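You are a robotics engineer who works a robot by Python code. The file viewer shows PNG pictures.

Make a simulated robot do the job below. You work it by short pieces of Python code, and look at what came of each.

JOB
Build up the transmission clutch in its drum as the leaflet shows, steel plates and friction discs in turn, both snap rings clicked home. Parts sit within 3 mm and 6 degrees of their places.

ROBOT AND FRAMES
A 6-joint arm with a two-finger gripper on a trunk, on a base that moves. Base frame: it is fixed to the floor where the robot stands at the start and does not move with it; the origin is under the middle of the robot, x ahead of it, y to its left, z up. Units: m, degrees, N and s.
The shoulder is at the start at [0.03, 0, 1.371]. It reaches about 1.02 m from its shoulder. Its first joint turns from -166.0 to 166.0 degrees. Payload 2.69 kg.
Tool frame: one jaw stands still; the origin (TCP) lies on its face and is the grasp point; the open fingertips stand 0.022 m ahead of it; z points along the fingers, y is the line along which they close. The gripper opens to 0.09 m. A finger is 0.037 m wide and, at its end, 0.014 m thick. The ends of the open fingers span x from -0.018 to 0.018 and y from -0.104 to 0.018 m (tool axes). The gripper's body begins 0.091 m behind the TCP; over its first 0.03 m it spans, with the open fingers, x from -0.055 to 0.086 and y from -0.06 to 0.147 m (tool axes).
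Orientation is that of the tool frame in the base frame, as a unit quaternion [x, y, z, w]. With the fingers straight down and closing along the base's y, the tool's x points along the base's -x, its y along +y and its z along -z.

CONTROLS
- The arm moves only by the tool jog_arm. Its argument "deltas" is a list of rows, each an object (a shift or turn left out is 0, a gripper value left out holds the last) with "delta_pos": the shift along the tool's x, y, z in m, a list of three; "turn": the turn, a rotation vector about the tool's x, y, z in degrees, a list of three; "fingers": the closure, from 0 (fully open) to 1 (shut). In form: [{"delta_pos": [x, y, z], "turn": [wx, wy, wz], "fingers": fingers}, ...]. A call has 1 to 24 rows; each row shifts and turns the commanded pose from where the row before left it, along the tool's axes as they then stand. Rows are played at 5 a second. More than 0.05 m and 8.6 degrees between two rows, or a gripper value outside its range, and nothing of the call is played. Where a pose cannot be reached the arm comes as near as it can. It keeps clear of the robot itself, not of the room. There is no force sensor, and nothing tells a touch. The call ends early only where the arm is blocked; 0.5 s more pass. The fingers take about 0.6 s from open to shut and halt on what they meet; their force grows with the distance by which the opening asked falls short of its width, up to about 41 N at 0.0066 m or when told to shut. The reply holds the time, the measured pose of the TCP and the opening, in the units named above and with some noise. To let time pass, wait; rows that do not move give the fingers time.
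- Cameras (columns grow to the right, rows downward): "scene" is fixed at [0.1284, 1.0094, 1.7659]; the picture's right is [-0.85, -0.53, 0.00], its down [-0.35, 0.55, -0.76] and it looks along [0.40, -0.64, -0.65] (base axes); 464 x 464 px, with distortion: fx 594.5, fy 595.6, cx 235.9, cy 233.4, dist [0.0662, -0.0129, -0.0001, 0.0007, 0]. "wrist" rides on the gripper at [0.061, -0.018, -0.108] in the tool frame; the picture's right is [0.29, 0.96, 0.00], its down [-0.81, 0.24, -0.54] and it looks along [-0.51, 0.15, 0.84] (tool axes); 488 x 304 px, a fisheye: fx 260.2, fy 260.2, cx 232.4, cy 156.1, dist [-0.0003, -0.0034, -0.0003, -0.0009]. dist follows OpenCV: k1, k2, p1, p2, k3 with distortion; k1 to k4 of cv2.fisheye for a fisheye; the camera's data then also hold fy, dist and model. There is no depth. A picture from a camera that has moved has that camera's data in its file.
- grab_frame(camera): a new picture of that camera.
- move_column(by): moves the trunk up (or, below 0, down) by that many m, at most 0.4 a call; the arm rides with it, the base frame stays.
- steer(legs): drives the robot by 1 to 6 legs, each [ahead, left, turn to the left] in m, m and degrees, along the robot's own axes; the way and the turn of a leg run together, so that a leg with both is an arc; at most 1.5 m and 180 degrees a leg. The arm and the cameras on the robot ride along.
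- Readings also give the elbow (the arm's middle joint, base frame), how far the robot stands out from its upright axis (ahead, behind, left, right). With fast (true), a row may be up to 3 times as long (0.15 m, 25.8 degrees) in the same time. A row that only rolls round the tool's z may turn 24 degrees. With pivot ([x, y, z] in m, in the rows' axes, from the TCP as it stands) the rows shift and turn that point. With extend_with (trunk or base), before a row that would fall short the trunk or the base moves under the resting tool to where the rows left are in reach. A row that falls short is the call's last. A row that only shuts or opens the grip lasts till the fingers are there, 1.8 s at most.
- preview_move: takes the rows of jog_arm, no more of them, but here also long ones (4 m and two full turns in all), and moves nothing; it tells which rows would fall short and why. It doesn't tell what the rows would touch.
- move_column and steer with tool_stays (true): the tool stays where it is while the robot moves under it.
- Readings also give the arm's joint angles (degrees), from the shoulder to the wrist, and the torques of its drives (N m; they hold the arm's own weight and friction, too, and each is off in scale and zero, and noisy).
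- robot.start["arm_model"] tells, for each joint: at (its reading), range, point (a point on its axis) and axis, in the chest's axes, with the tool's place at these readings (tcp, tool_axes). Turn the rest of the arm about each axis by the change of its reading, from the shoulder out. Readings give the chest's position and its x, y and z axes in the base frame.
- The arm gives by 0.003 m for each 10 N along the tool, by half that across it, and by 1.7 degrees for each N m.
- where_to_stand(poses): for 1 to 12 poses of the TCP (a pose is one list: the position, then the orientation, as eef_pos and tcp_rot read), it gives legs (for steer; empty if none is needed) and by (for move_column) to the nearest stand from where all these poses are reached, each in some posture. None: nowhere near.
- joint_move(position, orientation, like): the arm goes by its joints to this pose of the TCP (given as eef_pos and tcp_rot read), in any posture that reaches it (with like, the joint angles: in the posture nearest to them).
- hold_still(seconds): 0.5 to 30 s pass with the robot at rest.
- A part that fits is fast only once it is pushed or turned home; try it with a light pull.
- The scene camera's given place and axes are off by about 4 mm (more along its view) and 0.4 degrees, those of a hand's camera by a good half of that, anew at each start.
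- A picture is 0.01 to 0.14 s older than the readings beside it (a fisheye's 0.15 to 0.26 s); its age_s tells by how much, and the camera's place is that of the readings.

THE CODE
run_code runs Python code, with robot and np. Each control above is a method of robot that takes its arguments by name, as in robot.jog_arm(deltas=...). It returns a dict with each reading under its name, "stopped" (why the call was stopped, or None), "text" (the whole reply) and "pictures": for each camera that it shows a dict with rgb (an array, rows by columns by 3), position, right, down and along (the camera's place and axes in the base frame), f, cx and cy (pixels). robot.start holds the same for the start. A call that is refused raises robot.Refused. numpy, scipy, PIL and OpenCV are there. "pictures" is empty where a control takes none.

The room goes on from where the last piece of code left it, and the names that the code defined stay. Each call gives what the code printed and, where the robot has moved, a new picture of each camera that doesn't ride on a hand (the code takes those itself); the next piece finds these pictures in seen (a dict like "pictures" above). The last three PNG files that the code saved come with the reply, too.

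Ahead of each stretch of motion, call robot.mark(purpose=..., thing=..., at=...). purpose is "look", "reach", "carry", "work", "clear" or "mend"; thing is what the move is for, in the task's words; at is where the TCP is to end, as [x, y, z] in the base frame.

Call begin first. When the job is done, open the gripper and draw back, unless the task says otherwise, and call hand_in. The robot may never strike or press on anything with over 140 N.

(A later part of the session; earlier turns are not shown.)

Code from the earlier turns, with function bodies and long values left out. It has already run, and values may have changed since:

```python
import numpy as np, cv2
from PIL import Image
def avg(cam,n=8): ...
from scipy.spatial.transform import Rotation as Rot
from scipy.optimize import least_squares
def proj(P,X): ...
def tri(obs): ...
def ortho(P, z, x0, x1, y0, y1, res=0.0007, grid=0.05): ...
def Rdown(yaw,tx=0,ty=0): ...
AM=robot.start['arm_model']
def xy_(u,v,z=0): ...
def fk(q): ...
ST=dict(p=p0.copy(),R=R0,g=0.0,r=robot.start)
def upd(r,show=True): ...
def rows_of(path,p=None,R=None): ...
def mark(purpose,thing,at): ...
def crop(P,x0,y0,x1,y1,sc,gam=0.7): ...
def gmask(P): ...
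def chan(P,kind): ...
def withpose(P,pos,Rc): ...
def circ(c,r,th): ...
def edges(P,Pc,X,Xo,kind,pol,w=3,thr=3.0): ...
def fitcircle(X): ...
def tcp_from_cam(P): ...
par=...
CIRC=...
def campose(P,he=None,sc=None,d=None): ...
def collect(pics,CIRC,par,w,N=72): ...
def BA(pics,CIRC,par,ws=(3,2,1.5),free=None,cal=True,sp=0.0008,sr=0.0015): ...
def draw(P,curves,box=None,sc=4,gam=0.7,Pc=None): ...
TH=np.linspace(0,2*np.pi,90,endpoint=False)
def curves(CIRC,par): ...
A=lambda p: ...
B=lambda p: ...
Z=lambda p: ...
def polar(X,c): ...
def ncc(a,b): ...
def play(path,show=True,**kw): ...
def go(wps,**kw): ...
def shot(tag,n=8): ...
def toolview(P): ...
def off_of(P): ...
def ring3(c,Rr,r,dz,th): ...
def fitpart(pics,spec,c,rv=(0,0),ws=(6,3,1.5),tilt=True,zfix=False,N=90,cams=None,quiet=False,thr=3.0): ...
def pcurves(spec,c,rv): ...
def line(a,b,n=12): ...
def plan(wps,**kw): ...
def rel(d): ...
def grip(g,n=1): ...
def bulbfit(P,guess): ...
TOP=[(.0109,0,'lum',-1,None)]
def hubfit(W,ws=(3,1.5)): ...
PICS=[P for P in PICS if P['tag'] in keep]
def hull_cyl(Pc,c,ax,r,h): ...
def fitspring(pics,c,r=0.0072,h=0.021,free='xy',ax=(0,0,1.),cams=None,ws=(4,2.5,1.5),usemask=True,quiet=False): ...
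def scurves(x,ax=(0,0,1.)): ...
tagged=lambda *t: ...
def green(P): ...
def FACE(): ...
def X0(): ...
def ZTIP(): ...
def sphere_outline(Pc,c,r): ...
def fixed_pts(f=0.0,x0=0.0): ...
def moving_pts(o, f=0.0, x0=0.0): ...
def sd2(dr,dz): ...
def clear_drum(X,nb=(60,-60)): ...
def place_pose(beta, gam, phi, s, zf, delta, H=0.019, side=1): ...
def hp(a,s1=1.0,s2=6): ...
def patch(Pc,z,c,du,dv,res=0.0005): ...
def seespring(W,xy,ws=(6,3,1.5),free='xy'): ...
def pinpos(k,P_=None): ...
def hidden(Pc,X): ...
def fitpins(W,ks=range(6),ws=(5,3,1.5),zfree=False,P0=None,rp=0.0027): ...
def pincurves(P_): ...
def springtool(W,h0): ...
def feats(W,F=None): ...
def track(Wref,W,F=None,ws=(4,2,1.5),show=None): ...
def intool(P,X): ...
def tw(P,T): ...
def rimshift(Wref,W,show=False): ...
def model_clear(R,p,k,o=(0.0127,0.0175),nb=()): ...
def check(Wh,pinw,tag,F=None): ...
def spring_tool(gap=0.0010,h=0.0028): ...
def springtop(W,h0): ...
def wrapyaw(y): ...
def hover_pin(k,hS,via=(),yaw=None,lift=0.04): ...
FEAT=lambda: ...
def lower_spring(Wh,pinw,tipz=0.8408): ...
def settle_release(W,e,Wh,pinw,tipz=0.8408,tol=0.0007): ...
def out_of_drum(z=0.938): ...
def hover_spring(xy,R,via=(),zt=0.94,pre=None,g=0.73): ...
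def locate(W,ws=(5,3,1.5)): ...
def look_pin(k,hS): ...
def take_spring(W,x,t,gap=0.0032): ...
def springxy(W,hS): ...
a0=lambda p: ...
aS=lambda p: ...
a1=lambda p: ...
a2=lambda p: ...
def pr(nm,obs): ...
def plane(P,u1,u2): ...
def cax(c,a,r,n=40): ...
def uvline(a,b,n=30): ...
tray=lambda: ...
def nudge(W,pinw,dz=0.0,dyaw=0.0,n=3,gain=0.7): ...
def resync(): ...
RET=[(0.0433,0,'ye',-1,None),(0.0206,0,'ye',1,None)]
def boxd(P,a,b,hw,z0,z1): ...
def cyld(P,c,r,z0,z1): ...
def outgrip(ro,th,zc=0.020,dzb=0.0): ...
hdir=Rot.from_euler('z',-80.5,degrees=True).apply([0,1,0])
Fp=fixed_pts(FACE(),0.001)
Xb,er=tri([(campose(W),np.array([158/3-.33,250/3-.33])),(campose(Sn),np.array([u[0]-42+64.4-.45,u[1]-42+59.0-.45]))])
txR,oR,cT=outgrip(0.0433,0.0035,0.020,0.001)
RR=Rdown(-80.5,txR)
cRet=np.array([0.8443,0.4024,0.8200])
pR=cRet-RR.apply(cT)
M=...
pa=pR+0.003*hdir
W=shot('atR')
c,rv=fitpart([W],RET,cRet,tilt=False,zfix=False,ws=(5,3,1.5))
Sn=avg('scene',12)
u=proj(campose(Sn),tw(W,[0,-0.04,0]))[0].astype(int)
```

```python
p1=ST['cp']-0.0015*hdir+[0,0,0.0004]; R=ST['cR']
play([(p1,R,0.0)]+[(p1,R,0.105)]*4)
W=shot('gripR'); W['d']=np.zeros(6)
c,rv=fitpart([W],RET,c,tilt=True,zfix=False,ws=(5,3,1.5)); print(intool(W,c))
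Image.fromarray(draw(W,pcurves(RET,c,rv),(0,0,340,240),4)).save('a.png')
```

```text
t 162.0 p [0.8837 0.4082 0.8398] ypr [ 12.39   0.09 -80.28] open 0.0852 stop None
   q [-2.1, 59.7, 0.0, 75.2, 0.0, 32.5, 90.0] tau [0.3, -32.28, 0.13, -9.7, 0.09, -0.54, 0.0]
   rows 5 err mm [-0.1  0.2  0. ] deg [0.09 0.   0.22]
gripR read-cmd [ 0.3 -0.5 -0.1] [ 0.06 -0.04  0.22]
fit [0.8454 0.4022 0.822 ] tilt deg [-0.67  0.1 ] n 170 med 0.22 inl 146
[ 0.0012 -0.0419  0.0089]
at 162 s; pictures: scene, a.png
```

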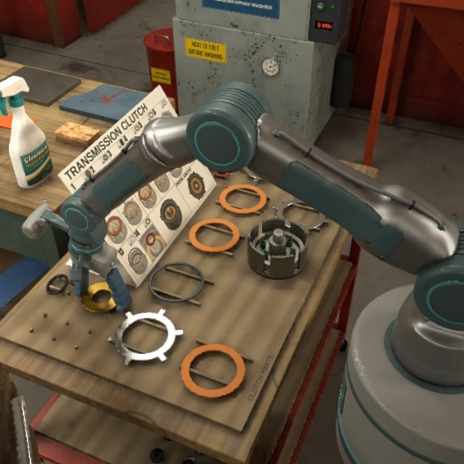

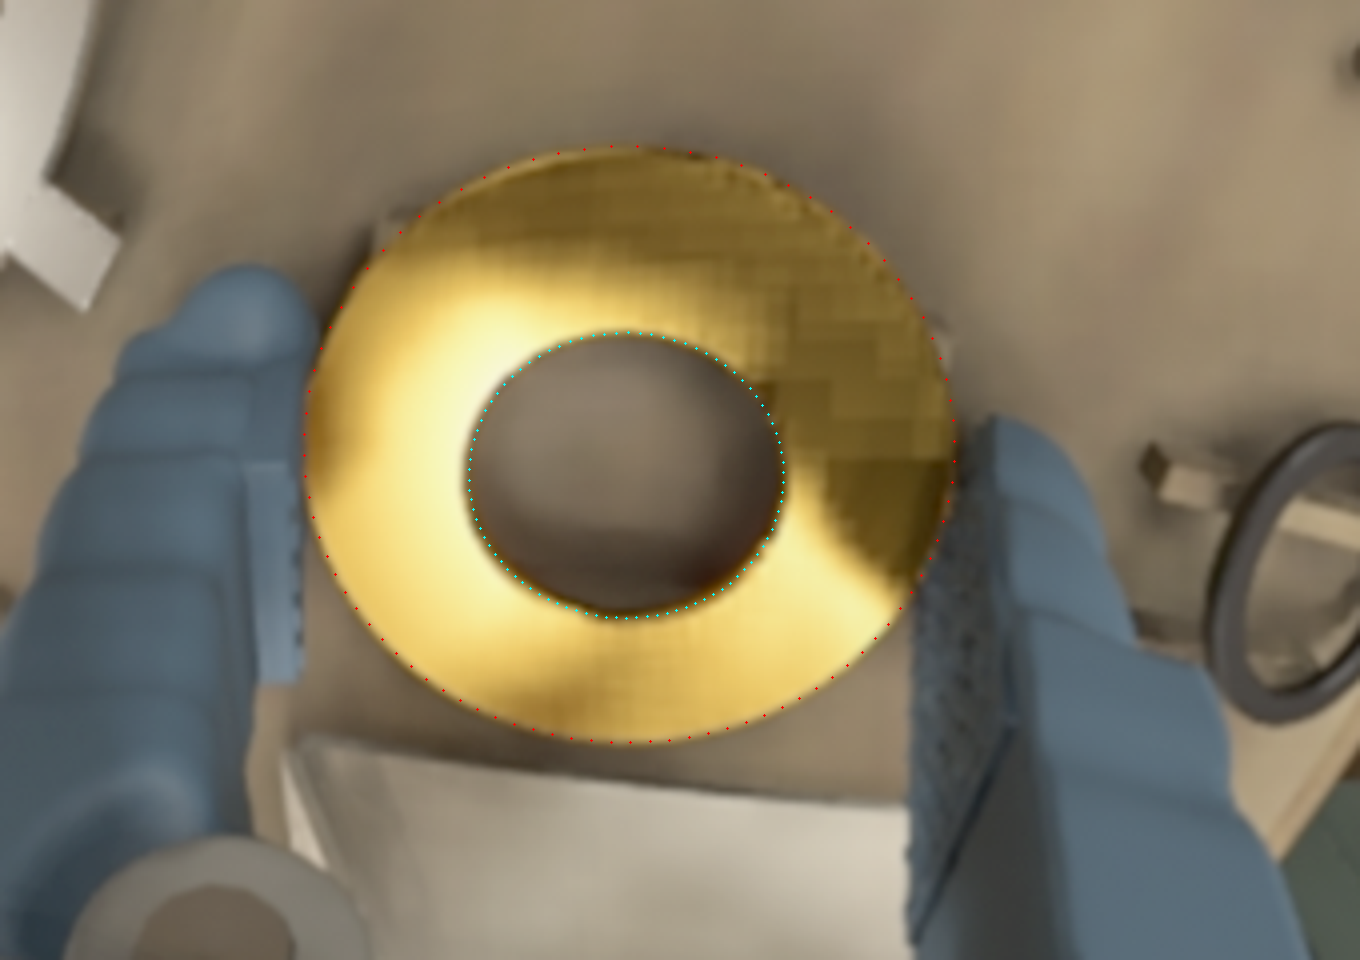

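```python
hR=np.array([0.0012,-0.0419,0.0092]); D0=np.array([par['dx'],par['dy']])
tg=np.r_[D0,0.908]-RR.apply(hR)
mark('carry','spring retainer',tg-[0,0,0.055]); p=ST['cp']
go([(p+[0,0,0.045],),(xy_(0.80,0.275,0.925),),(tg+[0,0,0.018],),(tg,)],v=0.16,acc=0.3,blend=0.025,w=40)
W=shot('hovRet',12); W['d']=np.zeros(6)
c,rv=fitpart([W],RET,tw(W,hR),tilt=True,zfix=False,ws=(5,3,1.5)); print(intool(W,c))
Image.fromarray(draw(W,pcurves(RET,c,rv)+curves(CIRC[9:11]+CIRC[12:],par),(0,0,340,240),4)).save('a.png')
```

```text
t 167.1 p [0.6237 0.0947 0.9254] ypr [ 12.39   0.09 -80.28] open 0.0852 stop None
   q [34.5, 29.7, 0.0, 122.8, 23.5, 18.8, 31.7] tau [0.66, -21.37, 0.5, -6.94, 0.35, -0.16, 0.05]
   rows 20 err mm [ 0.3  1.1 -0.6] deg [0.09 0.   0.22]
hovRet read-cmd [ 0.7  0.9 -0.5] [ 0.08 -0.05  0.3 ]
fit [0.5853 0.0896 0.9085] tilt deg [ 0.52 -0.1 ] n 169 med 0.33 inl 128
[ 0.0017 -0.0418  0.0082]
at 167 s; pictures: scene, a.png
```

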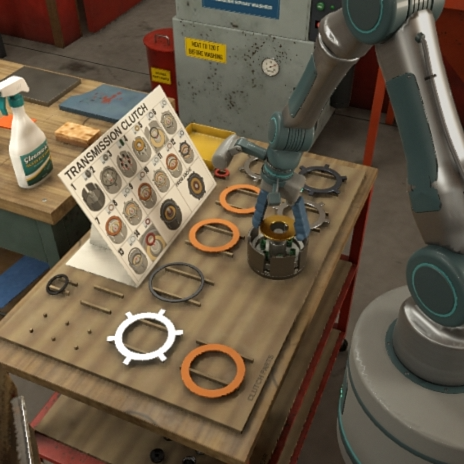

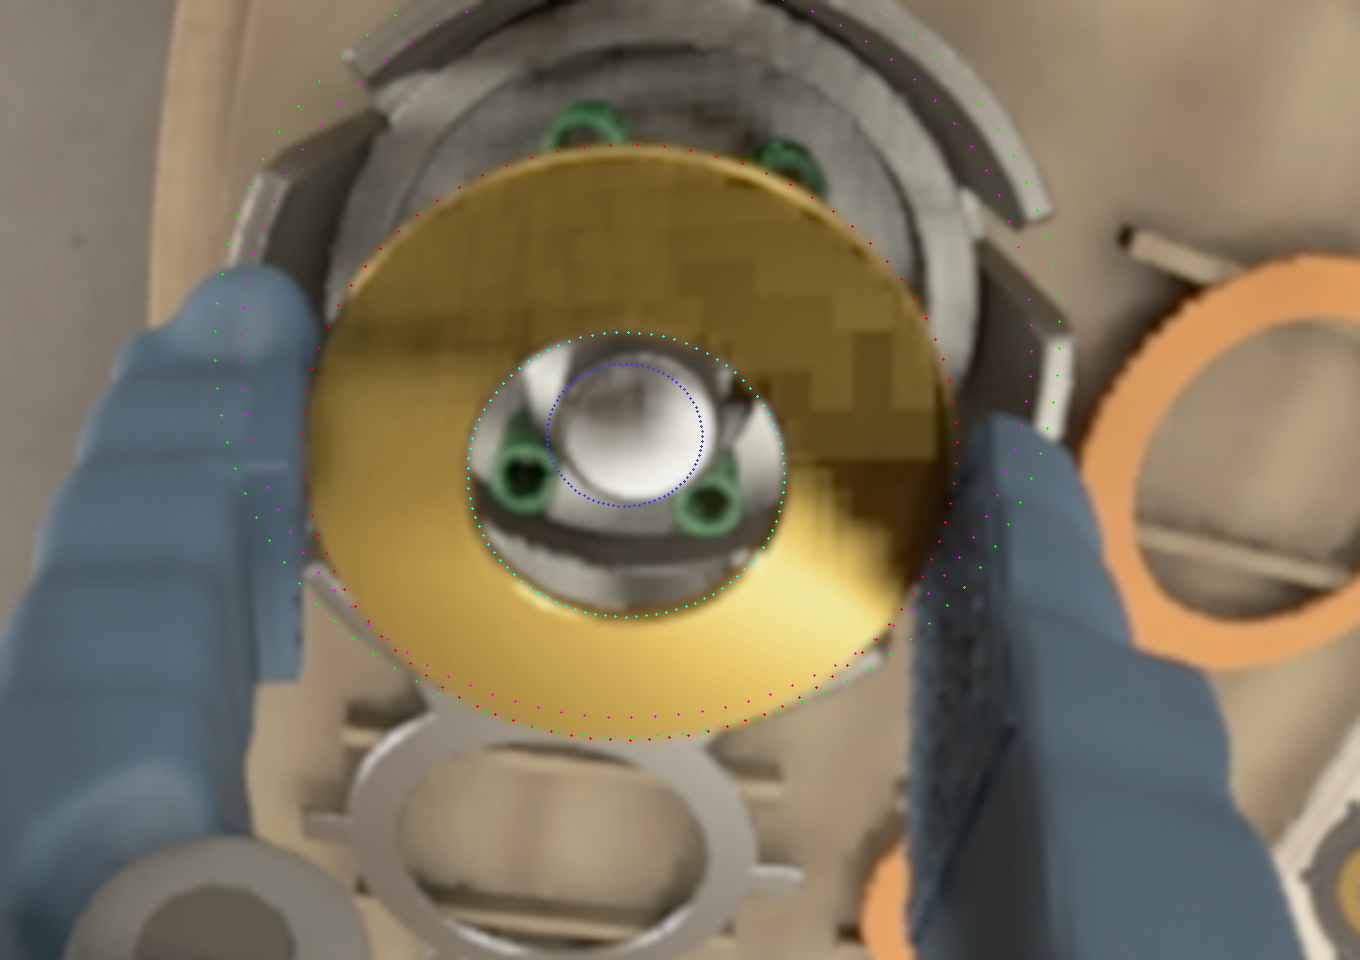

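```python
def maskring(W,c,rv,ro,ri,pad=2):
    Pc=campose(W); m=np.zeros(W['rgb'].shape[:2],np.uint8); Rr=Rot.from_rotvec([rv[0],rv[1],0])
    cv2.fillPoly(m,[np.int32(proj(Pc,ring3(c,Rr,ro,0,TH)).round()),np.int32(proj(Pc,ring3(c,Rr,ri,0,TH)).round())],1)
    W['mask']=gmask(W)|cv2.dilate(m,np.ones((2*pad+1,2*pad+1),np.uint8))
hRm=intool(W,c); maskring(W,c,rv,0.0433,0.0206,3); locate(W,ws=(6,3,1.5))
ch,_=fitpart([W],TOP,[*D0,par['tz']],tilt=False,zfix=True,ws=(3,1.5))
cw=tw(W,hRm); print('ret',cw,'hub',ch,'diff',((ch-cw)*1000).round(1))
Image.fromarray(draw(W,pcurves(RET,cw,rv)+curves(CIRC[9:11]+CIRC[12:],par),(0,0,340,240),4)).save('a.png'); print(par)
```

```text
locate d [-1.4 -2.   0.1] n [24, 22, 76] med 0.25
fit [0.5849 0.0883 0.892 ] tilt deg [-0. -0.] n 87 med 0.43 inl 63
ret [0.5839 0.0876 0.9086] hub [0.5849 0.0883 0.892 ] diff [  1.    0.7 -16.6]
{'zf': np.float64(0.8196791057720738), 'rfo': np.float64(0.061827657097613335), 'rfi': np.float64(0.04539042501459065), 'f1x': np.float64(0.5345961725429995), 'f1y': np.float64(0.4347432888962165), 'f2x': np.float64(0.7503470228036542), 'f2y': np.float64(0.10245280270527109), 'f3x': np.float64(0.7663288352249716), 'f3y': np.float64(-0.0581878423488169), 'px': np.float64(0.5608489645573779), 'py': np.float64(0.25690840844640567), 'pz': np.float64(0.8321767608309073), 'pro': np.float64(0.06135982591296889), 'pri': np.float64(0.051916130497546314), 'pzf': np.float64(0.8178829055480612), 'prh': np.float64(0.020934956415430417), 'dx': np.float64(0.5848257393793762), 'dy': np.float64(0.08839629046588451), 'dz': np.float64(0.8769289153460127), 'dro': np.float64(0.06881289652520142), 'dri': np.float64(0.06412327811870598), 'dzf': 0.808, 'hz': np.float64(0.8687893742497466), 'hr': np.float64(0.019379206225380786), 'tz': np.float64(0.8920046407445181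), 'tr': np.float64(0.011156978838681544), 'kx': 0.638, 'ky': -0.237, 'kz': 0.816, 'kro': 0.0625, 'kri': 0.046, 'qx': np.float64(0.5847417620250397), 'qy': np.float64(0.08944111186164508), 'qz': np.float64(0.8465613680176564), 'rx': np.float64(0.843687629334155), 'ry': np.float64(0.4024549241789848), 'rz': np.float64(0.8206834114259116), 'rro': np.float64(0.04330871768710282), 'rri': np.float64(0.02055589202954609), 'wx': 0.698, 'wy': 0.438, 'wz': 0.8197, 'wro': 0.0618, 'wri': 0.0454}
at 167 s; pictures: a.png
```

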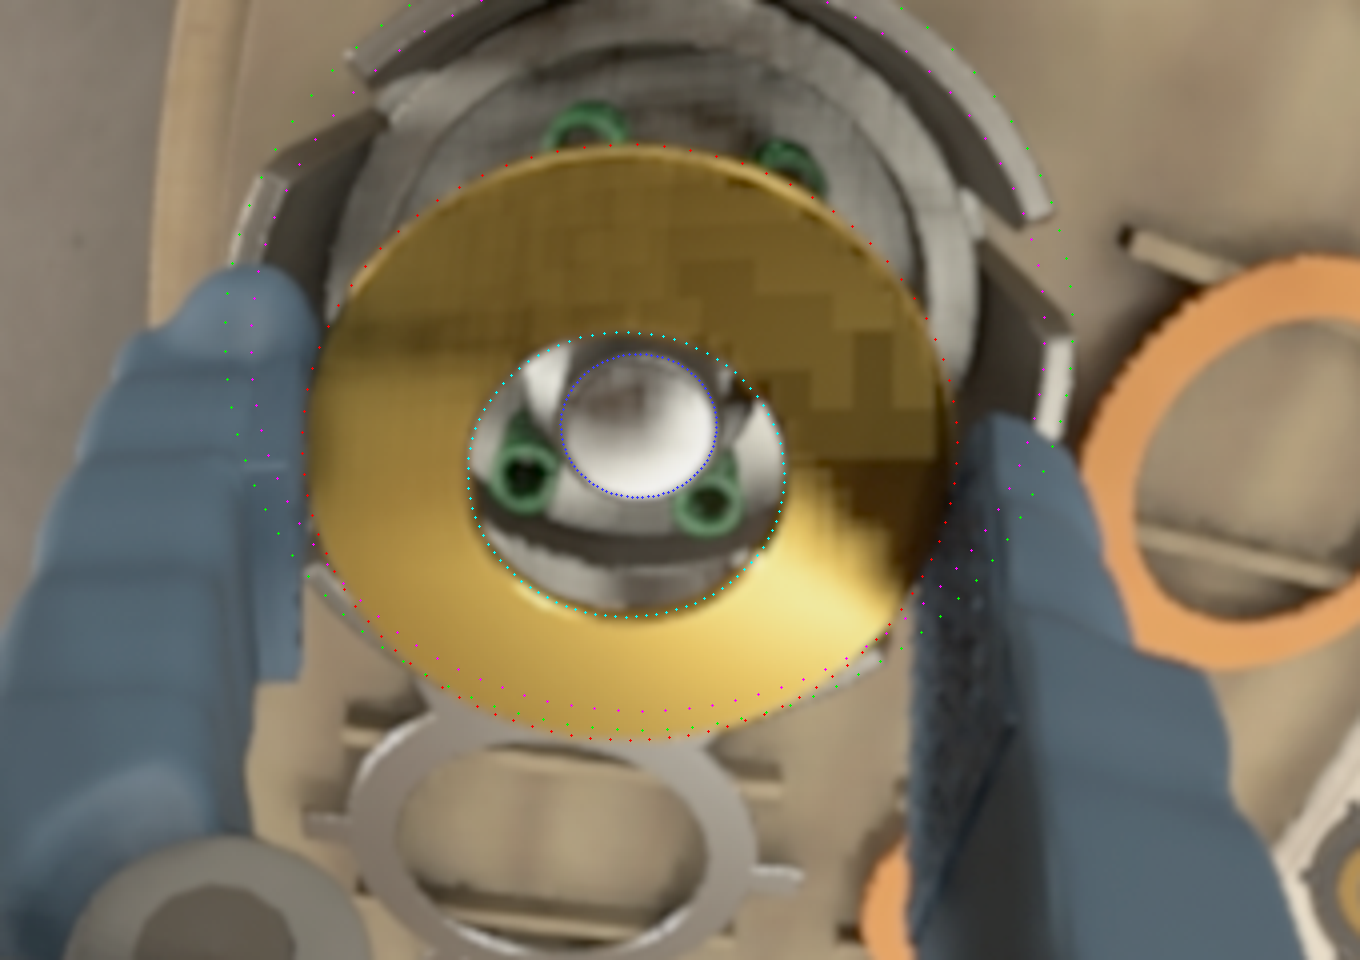

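```python
def seeret(tag,n=10):
    W=shot(tag,n); W['d']=np.zeros(6)
    c,rv=fitpart([W],RET,tw(W,hRm),tilt=True,zfix=False,ws=(4,2,1.5)); h=intool(W,c); print('in tool',h)
    maskring(W,c,rv,0.0433,0.0206,3); locate(W,ws=(6,3,1.5)); cw=tw(W,h); print('ret',cw,'hub-ret mm',((D0-cw[:2])*1000).round(1))
    Image.fromarray(draw(W,pcurves(RET,cw,rv)+curves(CIRC[9:],par),(20,0,320,220),4.5)).save('a.png'); return W,cw
tg=ST['cp']+[0.0011,0.0007,0.8762-cw[2]]
go([(tg+[0,0,0.02],),(tg,)],v=0.04,acc=0.15,blend=0.003)
W,cw=seeret('atShoulder')
```

```text
t 168.6 p [0.6243 0.0966 0.8945] ypr [ 12.06  -0.05 -80.29] open 0.0852 stop None
   q [34.2, 33.7, 0.0, 122.5, 27.5, 15.4, 27.8] tau [1.83, -19.64, -0.66, -3.34, 0.05, 0.31, -0.12]
   rows 6 err mm [-0.2  2.3  0.9] deg [-0.1   0.31  0.21]
atShoulder read-cmd [-0.4  1.3  0.7] [-0.13  0.24  0.2 ]
fit [0.5852 0.0907 0.878 ] tilt deg [0.   0.09] n 168 med 0.29 inl 108
in tool [ 0.0018 -0.0418  0.0076]
locate d [-0.1 -1.4  0.3] n [49, 41, 42] med 0.32
ret [0.5851 0.0893 0.8783] hub-ret mm [-0.2 -0.9]
at 169 s; pictures: scene, a.png
```

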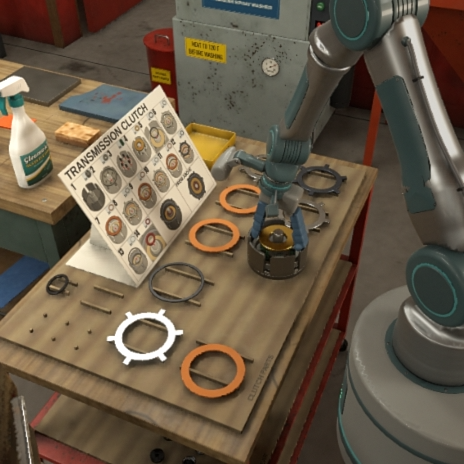

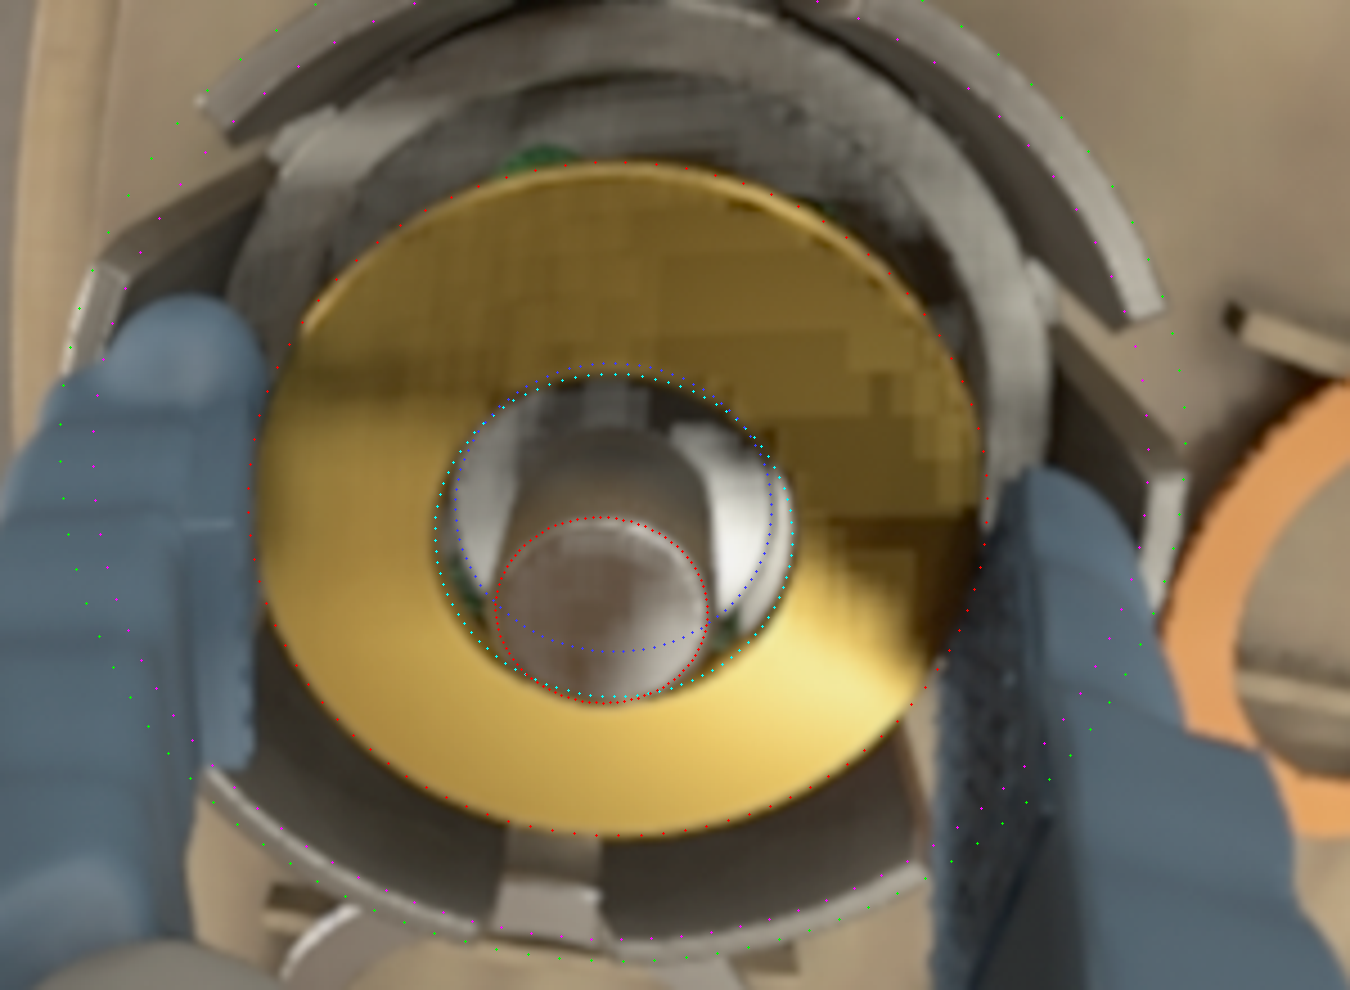

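```python
print(robot.start['arm_model']); print({k:v for k,v in ST['r'].items() if k not in('pictures','text')})
Sn=avg('scene',12); u=proj(campose(Sn),[*D0,0.88])[0].astype(int)
M=tw(W,moving_pts(0.0852,FACE(),0.001)[0]); F=tw(W,fixed_pts(FACE(),0.001))
for P in (M,F):
    r_=np.hypot(*(P[:,:2]-D0).T); 
    print([(z,round(r_[abs(P[:,2]-z)<0.002].max()*1000,1)) for z in np.arange(0.870,0.92,0.004).round(3) if (abs(P[:,2]-z)<0.002).any()])
Image.fromarray(draw(Sn,[],(u[0]-42,u[1]-42,u[0]+42,u[1]+42),11,0.7)).save('b.png')
```

```text
{'at': [28.84, 28.54, 0.0, 120.21, 0.05, 31.17, -28.89], 'range': [[-164.0, 164.0], [-84.0, 118.0], [0.0, 0.0], [2.0, 147.0], [-164.0, 164.0], [-115.0, 115.0], [-172.0, 172.0]], 'point': [[0.0269, 0.0014, -0.1724], [0.0265, 0.0017, 0.0007], [0.0772, -0.0263, 0.1078], [0.2258, -0.1082, 0.3388], [0.3101, -0.1546, 0.2572], [0.4263, -0.2186, 0.0399], [0.4266, -0.2187, -0.0301]], 'axis': [[0.0026, -0.0012, -1.0], [0.4824, 0.8759, 0.0002], [0.0, 0.0, 0.0], [0.4824, 0.8759, 0.0002], [0.4566, -0.2513, -0.8534], [0.4831, 0.8756, 0.0007], [0.0039, -0.0014, -1.0]], 'slides': [False, False, False, False, False, False, False], 'tcp': [0.4273, -0.2189, -0.1981], 'tool_axes': [[-1.0, 0.0, -0.0039], [0.0, 1.0, -0.0014], [0.0039, -0.0014, -1.0]]}
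{'stopped': None, 'clock': 168.6, 'eef_pos': [0.6243, 0.0966, 0.8945], 'tcp_rot': [0.641, 0.76, 0.08, 0.068], 'opening': 0.0852, 'joint angles': [34.2, 33.7, 0.0, 122.5, 27.5, 15.4, 27.8], 'joint torques': [1.83, -19.64, -0.66, -3.34, 0.05, 0.31, -0.12], 'elbow': [0.4072, 0.1686, 1.455], "joints allow a turn about the tool's z of": [140.0, -200.0], 'trunk travel left (down, up)': [-0.209, 0.331], 'robot x, y, heading': [0.1464, 0.2848, 7.3], 'stands out': [0.591, 0.27, 0.27, 0.316], 'chest position': [0.1486, 0.2824, 1.1404], 'chest axes': [[0.9912, 0.1327, -0.0029], [-0.1327, 0.9912, 0.0013], [0.003, -0.0009, 1.0]]}
[(np.float64(0.87), np.float64(61.5)), (np.float64(0.874), np.float64(62.2)), (np.float64(0.878), np.float64(61.9)), (np.float64(0.882), np.float64(60.6)), (np.float64(0.886), np.float64(63.0)), (np.float64(0.89), np.float64(62.2)), (np.float64(0.894), np.float64(61.4)), (np.float64(0.898), np.float64(60.3)), (np.float64(0.902), np.float64(59.5)), (np.float64(0.906), np.float64(58.7)), (np.float64(0.91), np.float64(57.0)), (np.float64(0.914), np.float64(56.2)), (np.float64(0.918), np.float64(55.5))]
[(np.float64(0.87), np.float64(57.1)), (np.float64(0.874), np.float64(59.2)), (np.float64(0.878), np.float64(59.3)), (np.float64(0.882), np.float64(59.7)), (np.float64(0.886), np.float64(59.5)), (np.float64(0.89), np.float64(58.6)), (np.float64(0.894), np.float64(58.1)), (np.float64(0.898), np.float64(57.0)), (np.float64(0.902), np.float64(56.5)), (np.float64(0.906), np.float64(55.9)), (np.float64(0.91), np.float64(54.7)), (np.float64(0.914), np.float64(54.3)), (np.float64(0.918), np.float64(53.5))]
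at 169 s; pictures: b.png
```

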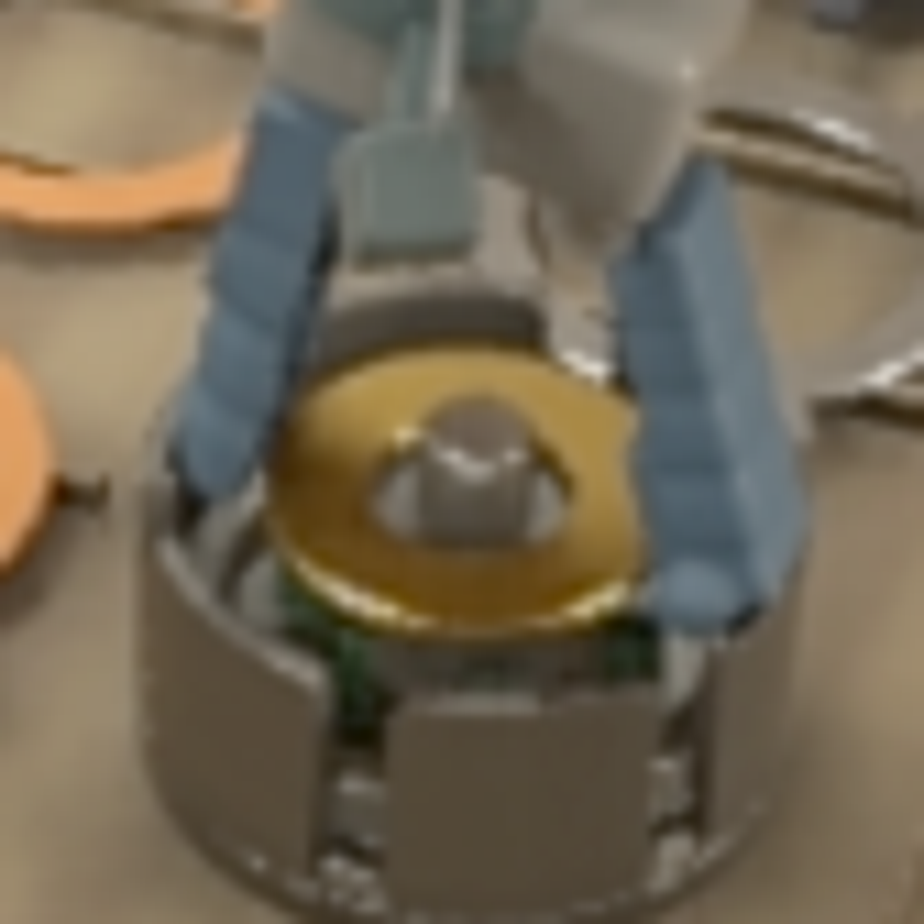

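```python
def jac(r,pt):
    q=r['joint angles']; C=np.array(r['chest axes']).T; c0=np.array(r['chest position'])
    R=np.eye(3); t=np.zeros(3); J=[]
    for i in range(7):
        a=np.array(AM['axis'][i]); p_=np.array(AM['point'][i])
        if np.linalg.norm(a)<.5: J.append(np.zeros(3)); continue
        aw=C@R@a; pw=c0+C@(R@p_+t); J.append(np.cross(aw,pt-pw))
        Ri=Rot.from_rotvec(a/np.linalg.norm(a)*np.radians(q[i]-AM['at'][i])).as_matrix(); t=t+R@(p_-Ri@p_); R=R@Ri
    return np.array(J)
dt=np.array(ST['r']['joint torques'])-np.array([0.66,-21.9,0.0,-6.4,0.3,-0.16,0.0]); wts=np.array([1/.6,1/.8,0,1/.5,1/.15,1/.1,1/.08])
for nm,pt in (('moving',np.r_[D0-0.064*hdir[:2],0.877]),('fixed',np.r_[D0+0.064*hdir[:2],0.877]),('hub',np.r_[D0,0.875])):
    J=jac(ST['r'],pt); f=np.linalg.lstsq(-J*wts[:,None],dt*wts,rcond=None)[0]; print(nm,f.round(1),((-J@f-dt)*wts).round(1))
for wp_,sp_ in (((72,372),(757,612)),((62,400),(765,595))):
    X,er=tri([(campose(W),np.array([20+wp_[0]/4.5-.4,wp_[1]/4.5-.4])),(campose(Sn),np.array([u[0]-42+sp_[0]/11-.45,u[1]-42+sp_[1]/11-.45]))]); print(X,polar(X,D0),intool(W,X),er)
Image.fromarray(np.hstack([draw(W,curves(CIRC[9:11],par),(0,40,100,140),8,0.7),draw(Sn,curves(CIRC[9:11],par),(u[0]+4,u[1]-10,u[0]+44,u[1]+30),20,0.7)])).save('b.png')
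```

```text
moving [5.2 1.3 3.4] [ 0.6  0.3  0.  -0.4 -0.5 -0.1  1. ]
fixed [3.9 1.  3.4] [ 0.1  0.4  0.  -0.9 -0.3  0.5  1.7]
hub [4.6 1.3 3.6] [ 0.4  0.4  0.  -0.6 -0.5  0.1  1.3]
[0.5174 0.091  0.8769] [[ 67.5 177.8]] [ 0.0148 -0.107  -0.0049] [array([ 0.93, -1.04]), array([ 0.24, -0.21])]
[0.5174 0.0882 0.8792] [[  67.4 -179.9]] [ 0.0121 -0.107  -0.0072] [array([ 0.59, -0.7 ]), array([ 0.15, -0.14])]
at 169 s; pictures: b.png
```

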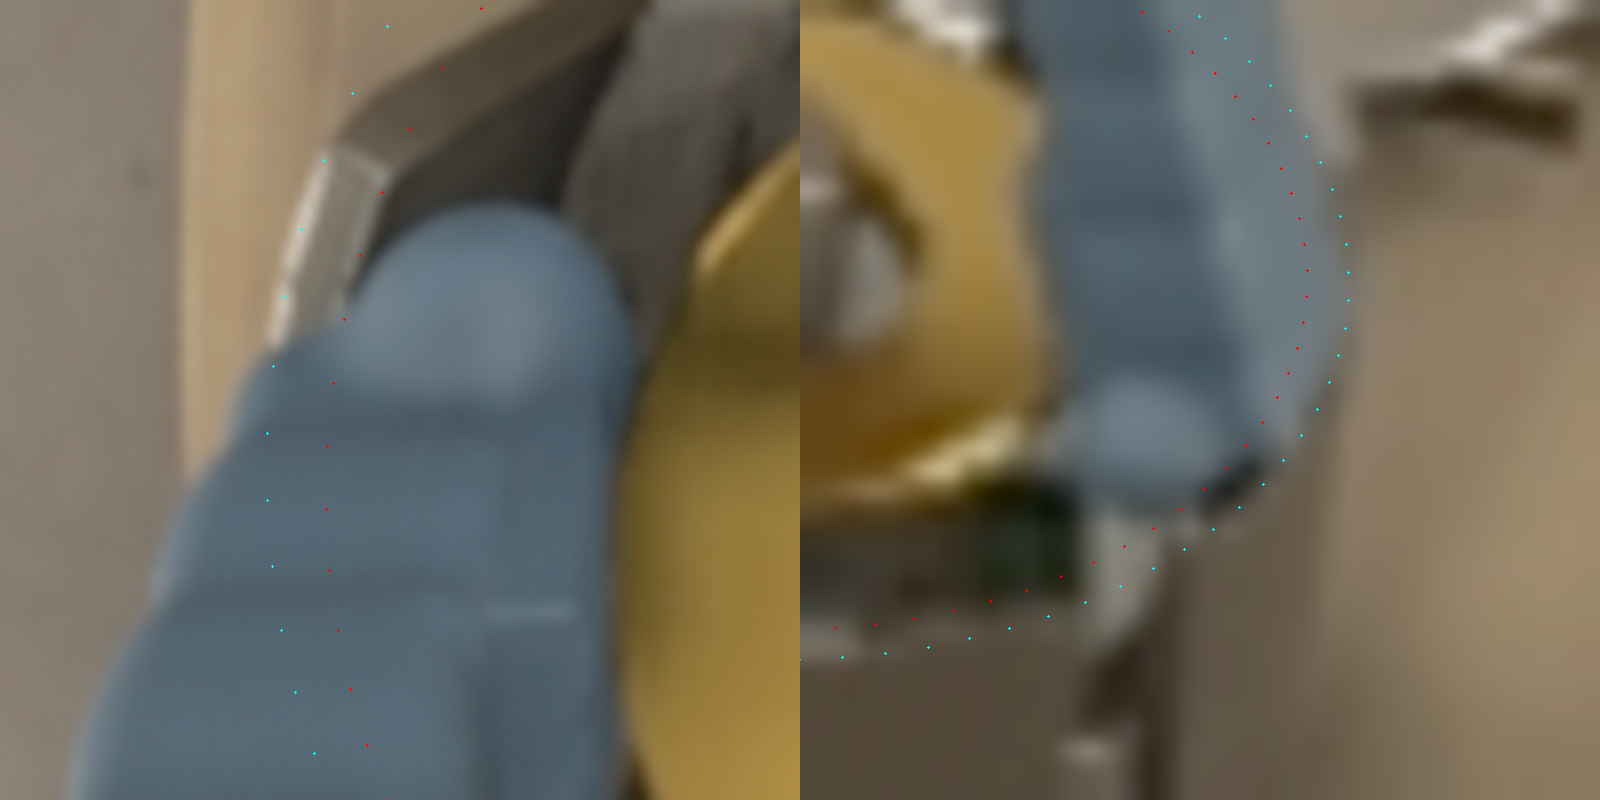

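```python
h=intool(W,cw); off=cw-(ST['cp']+ST['cR'].apply(h)); print(off)
path=[]
for s in (0.1,0.3,0.5,0.7,0.85,1.0):
    a_=10*s; R=Rdown(-80.5,txR+a_)
    c_=np.r_[D0+(0.0006)*hdir[:2],0.8786-0.0526*np.sin(np.radians(a_))]
    path.append((c_-off*[1,1,0.6]-R.apply(h),R,ST['g']))
play(path)
W=shot('dip',10); W['d']=np.zeros(6)
rv0=(Rot.from_rotvec(W['Re'].apply([np.radians(10),0,0]))).as_rotvec()[:2]
c,rv=fitpart([W],RET,tw(W,h),rv0,tilt=True,zfix=False,ws=(4,2,1.5)); h2=intool(W,c); print('in tool',h2)
maskring(W,c,rv,0.0433,0.0206,3); locate(W,ws=(6,3,1.5)); cw=tw(W,h2); print('ret',cw,'hub-ret mm',((D0-cw[:2])*1000).round(1))
Image.fromarray(draw(W,pcurves(RET,cw,rv)+curves(CIRC[9:],par),(20,0,320,220),4.5)).save('a.png')
```

```text
[-0.0006 -0.0003  0.0012]
t 170.1 p [0.6271 0.0943 0.8792] ypr [  2.36   0.05 -80.51] open 0.0852 stop None
   q [31.4, 37.7, 0.0, 116.2, 3.3, 23.9, 53.7] tau [0.89, -24.13, -0.27, -6.76, 0.27, -0.09, -0.01]
   rows 6 err mm [-0.   0.4  1.1] deg [ 0.04  0.02 -0.01]
dip read-cmd [-0.1  0.1  0.7] [ 0.06 -0.02  0.01]
fit [0.5861 0.089  0.8692] tilt deg [-1.81 10.12] n 149 med 0.31 inl 96
in tool [ 0.0018 -0.0416  0.0079]
locate d [-1.2 -0.4 -0.5] n [43, 53, 33] med 0.35
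ret [0.5849 0.0886 0.8687] hub-ret mm [-0.1 -0.2]
at 170 s; pictures: scene, a.png
```

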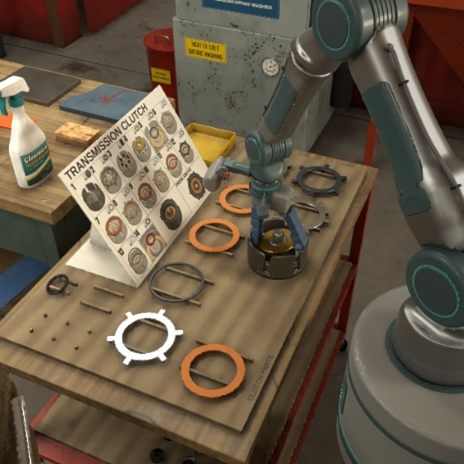

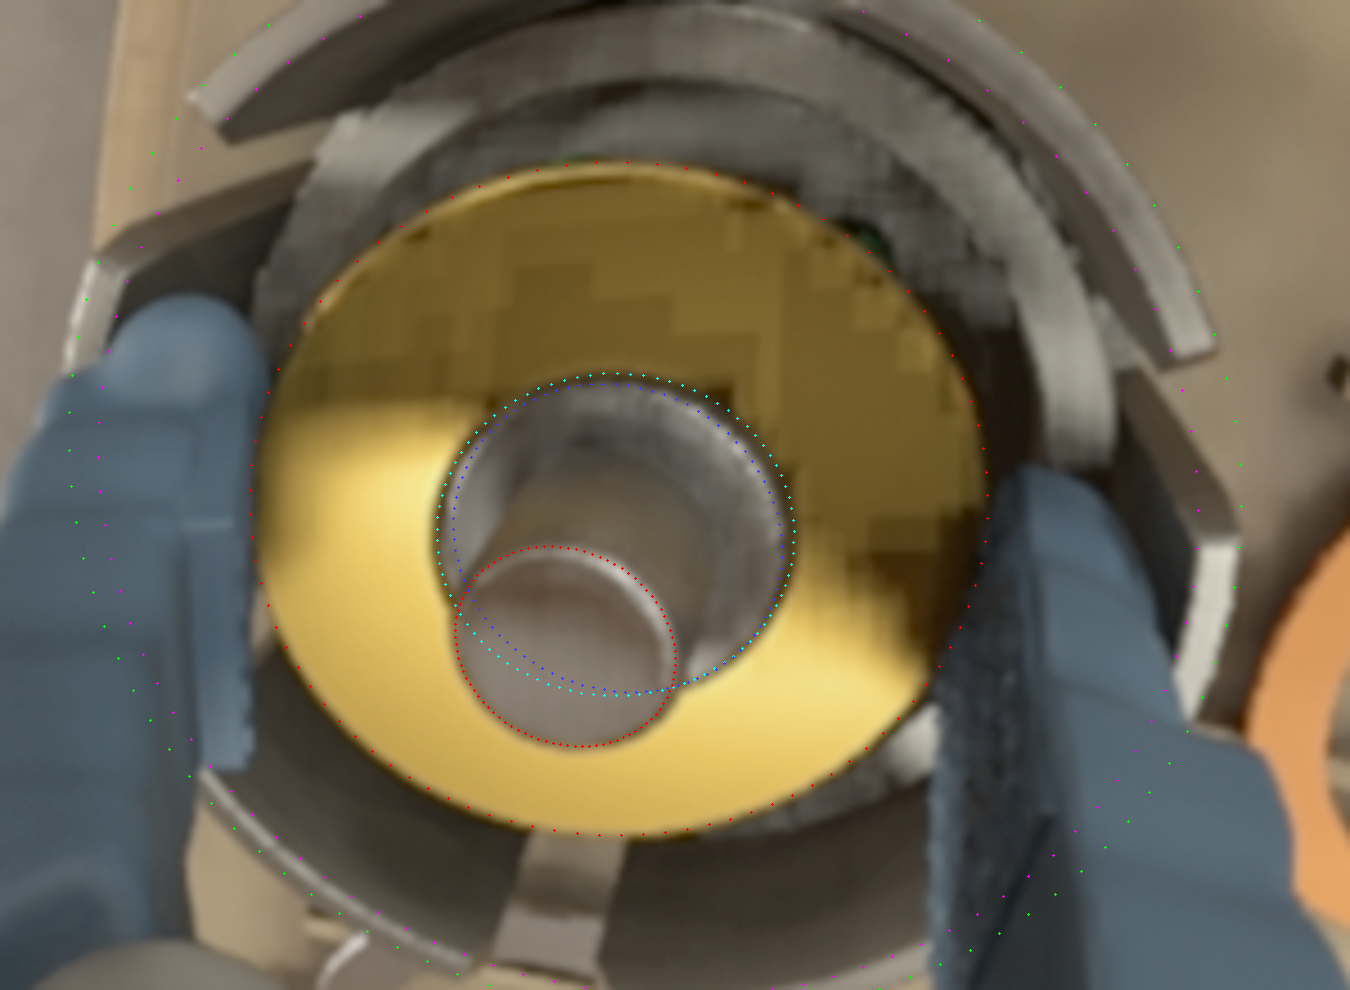

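```python
mark('clear','spring retainer',ST['cp']+[0,0,0.06])
p1=ST['cp']+0.0008*hdir+[0,0,0.0005]; R=ST['cR']
play([(ST['cp'],R,0.02),(p1,R,0.02),(p1,R,0.02),(p1,R,0.02)])
W=shot('relRet',10); W['d']=np.zeros(6); locate(W,ws=(6,3,1.5))
c,rv=fitpart([W],RET,[*D0,0.853],tilt=True,zfix=False,ws=(8,4,2,1.5))
Image.fromarray(draw(W,pcurves(RET,c,rv)+curves(CIRC[9:],par),(20,0,320,220),4.5)).save('a.png')
```

```text
t 171.0 p [0.6274 0.0953 0.8791] ypr [  2.36   0.05 -80.51] open 0.0879 stop None
   q [31.3, 37.7, 0.0, 116.0, 3.3, 24.1, 53.8] tau [0.96, -23.4, 0.05, -5.75, 0.21, -0.3, 0.0]
   rows 4 err mm [-0.5  1.3  0.5] deg [ 0.04  0.02 -0.01]
relRet read-cmd [-0.2  0.8  0.5] [ 0.05 -0.04  0.04]
locate d [-0.6 -0.8 -0.2] n [42, 40, 79] med 0.27
fit [0.5845 0.0889 0.8554] tilt deg [-0.75  0.36] n 134 med 0.18 inl 108
at 171 s; pictures: scene, a.png
```

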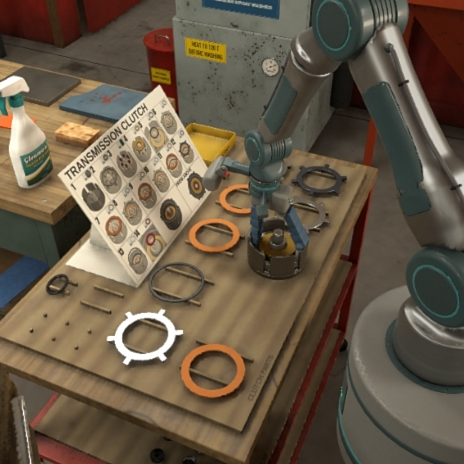

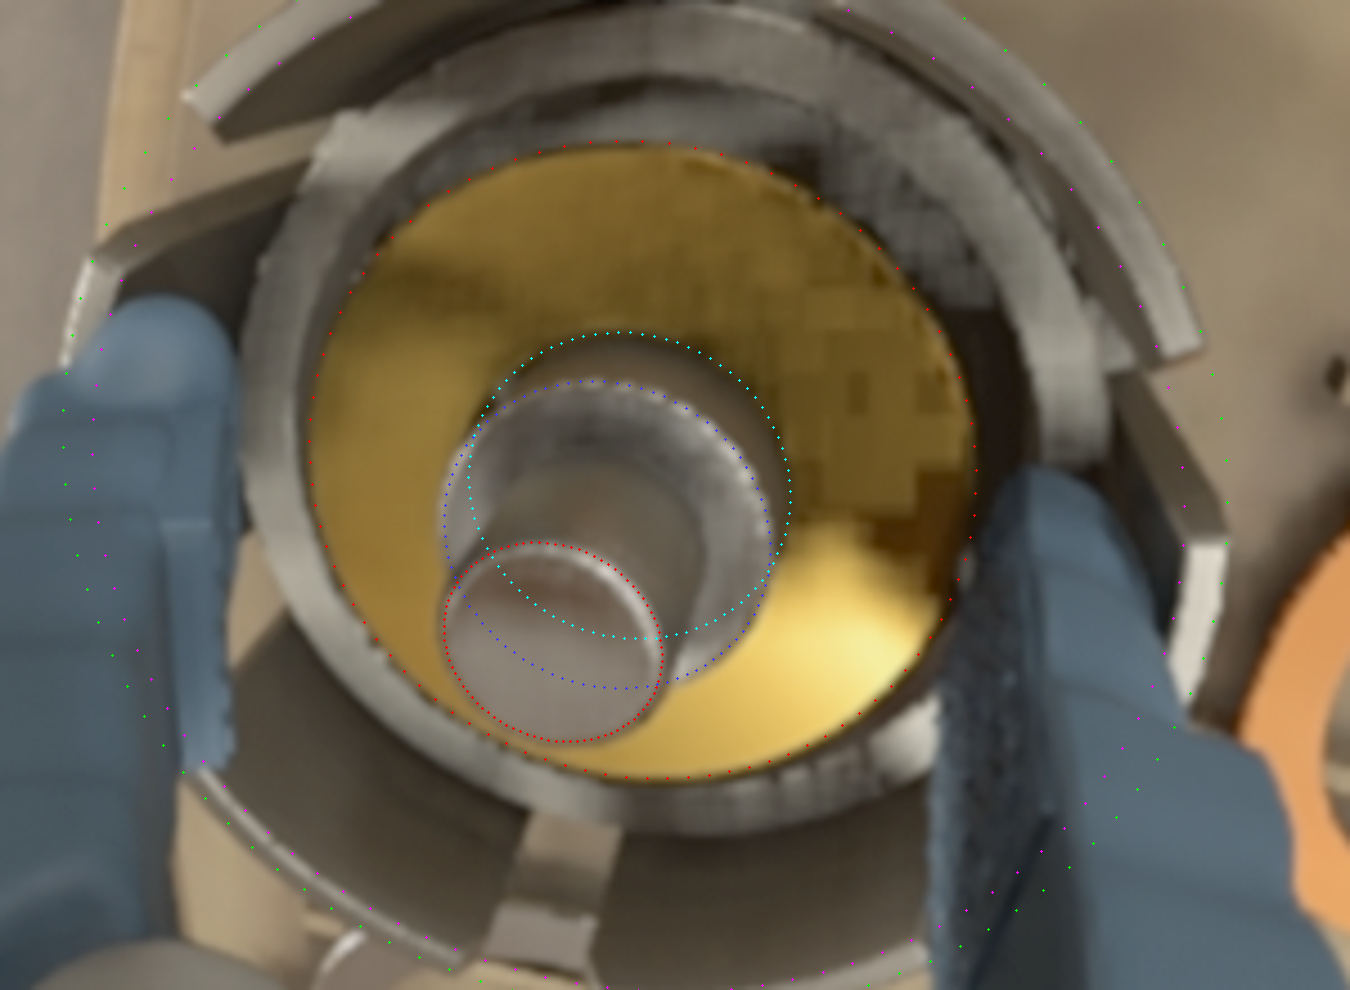

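```python
def rsil(x,Pc,th,which):
    """silhouette of a thick ring; x=[cx,cy,cz(top),rx,ry,ro,ri,t]"""
    Rr=Rot.from_rotvec([x[3],x[4],0]); r=x[5] if which=='o' else x[6]; X=ring3(x[:3],Rr,r,0,th); n=Rr.apply(np.c_[np.cos(th),np.sin(th),0*th])*(1 if which=='o' else -1)
    f=((Pc['position']-X)*n).sum(1)>0; return X-np.outer(f*x[7],Rr.apply([0,0,1])),n*(1 if which=='o' else -1)
def fitring(pics,x,free=(0,1,2,3,4),kind='lum',pol=1,ws=(6,3,1.5),N=90,thr=3.0,flt=None,quiet=False,prior=None):
    x=np.array(x,float); xi=x.copy(); th=np.linspace(0,2*np.pi,N,endpoint=False); cams=[campose(P) for P in pics]; free=list(free); sc=np.array([.001,.001,.001,.02,.02,.001,.001,.001])
    for w in ws:
        obs=[]
        for P,Pc in zip(pics,cams):
            for wh,pl in (('o',pol),('i',-pol)):
                X,n=rsil(x,Pc,th,wh); u,nn,ok=edges(P,Pc,X,X+.002*n,kind,pl,w if P['model']=='fisheye' else max(1.2,w/3),thr)
                if flt: ok&=flt(th,wh,X,Pc)
                if ok.sum()>3: obs.append((Pc,wh,th[ok],u[ok],nn[ok]))
        def res(y,raw=False):
            z=x.copy(); z[free]=y; e=np.concatenate([((proj(Pc,rsil(z,Pc,t,wh)[0])-u)*n).sum(1) for Pc,wh,t,u,n in obs])
            if raw: return e
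            return np.r_[np.sign(e)*np.sqrt(np.log1p((e/max(.4,w/5))**2)),((z-xi)/sc*(0.05 if prior is None else np.array(prior)))[free]]
        x[free]=least_squares(res,x[free],x_scale=sc[free]).x
    e=res(x[free],True)
    if not quiet: print('ring',x[:3],'tilt',np.degrees(x[3:5]).round(1),'ro ri t',(x[5:]*1000).round(1),'n',len(e),'med',np.median(abs(e)).round(2),'inl',(abs(e)<.6).sum())
    return x
def rcurves(x,P): Pc=campose(P); return [rsil(x,Pc,TH,'o')[0],rsil(x,Pc,TH,'i')[0]]
def last(tag): return [P for P in PICS if P['tag']==tag][-1]
def around(P,X,half,size=500,cs=(),gam=0.7):
    u=proj(campose(P),X)[0].round().astype(int); h,w=P['rgb'].shape[:2]; u=np.clip(u,half,[w-half,h-half])
    return draw(P,list(cs),(u[0]-half,u[1]-half,u[0]+half,u[1]+half),size/(2*half),gam)[:size,:size]
Sn=avg('scene',16)
ps=[last('hovE2'),last('hovR'),last('atR'),last('atE0')]
x0=[0.952,0.421,0.821,np.radians(-12),np.radians(12),0.026,0.0205,0.004]
xs=fitring(ps[:2]+[Sn],x0,ws=(8,5,3)); xs=fitring(ps+[Sn],xs,free=range(8),ws=(3,2,1.5))
Image.fromarray(np.vstack([np.hstack([around(P,xs[:3],50,500,rcurves(xs,P)) for P in ps[:3]]),np.hstack([around(ps[3],xs[:3],50,500,rcurves(xs,ps[3])),around(Sn,xs[:3],25,500,rcurves(xs,Sn)),around(Sn,xs[:3],25,500)])])).save('a.png')
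```

```text
ring [0.9532 0.4245 0.8209] tilt [-16.2  10.9] ro ri t [26.  20.5  4. ] n 476 med 0.19 inl 383
ring [0.9521 0.4243 0.822 ] tilt [-16.1  11.4] ro ri t [26.6 19.7  2.6] n 729 med 0.25 inl 564
at 171 s; pictures: a.png
```

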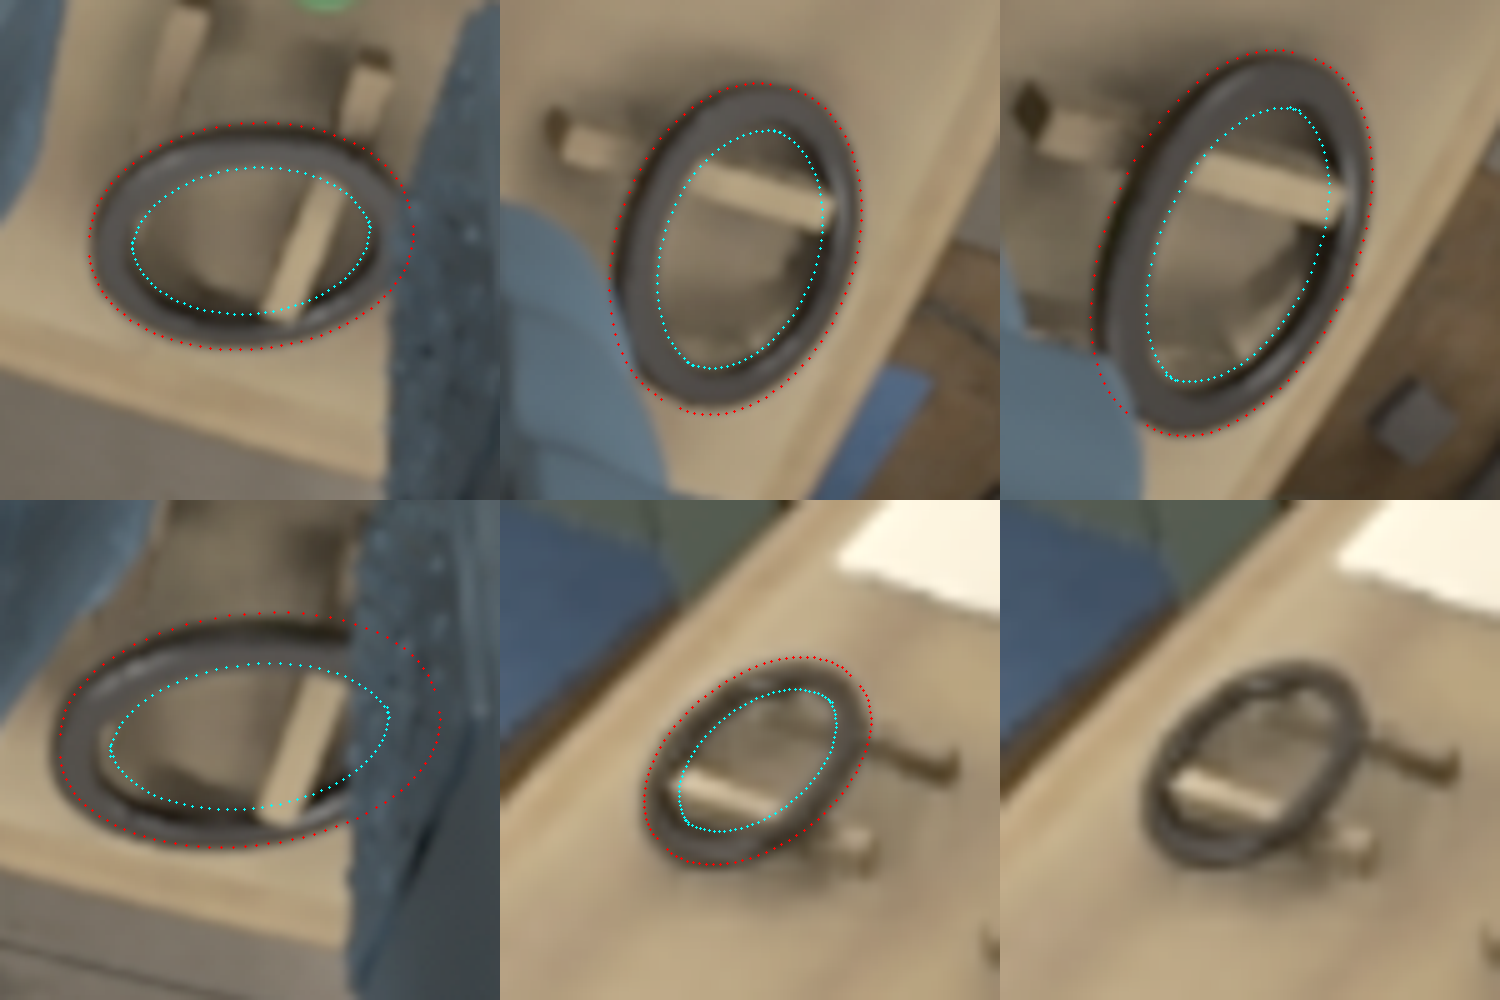

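```python
rows=[]
for z in (0.8168,0.8208):
    rows.append(np.hstack([(255*(ortho(campose(P),z,0.905,0.995,0.385,0.46,0.00018,0.01)/255.)**0.8).astype(np.uint8) for P in (ps[0],ps[1],ps[2],Sn)]))
Image.fromarray(np.vstack(rows)).save('a.png')
```

```text
at 171 s; pictures: a.png
```

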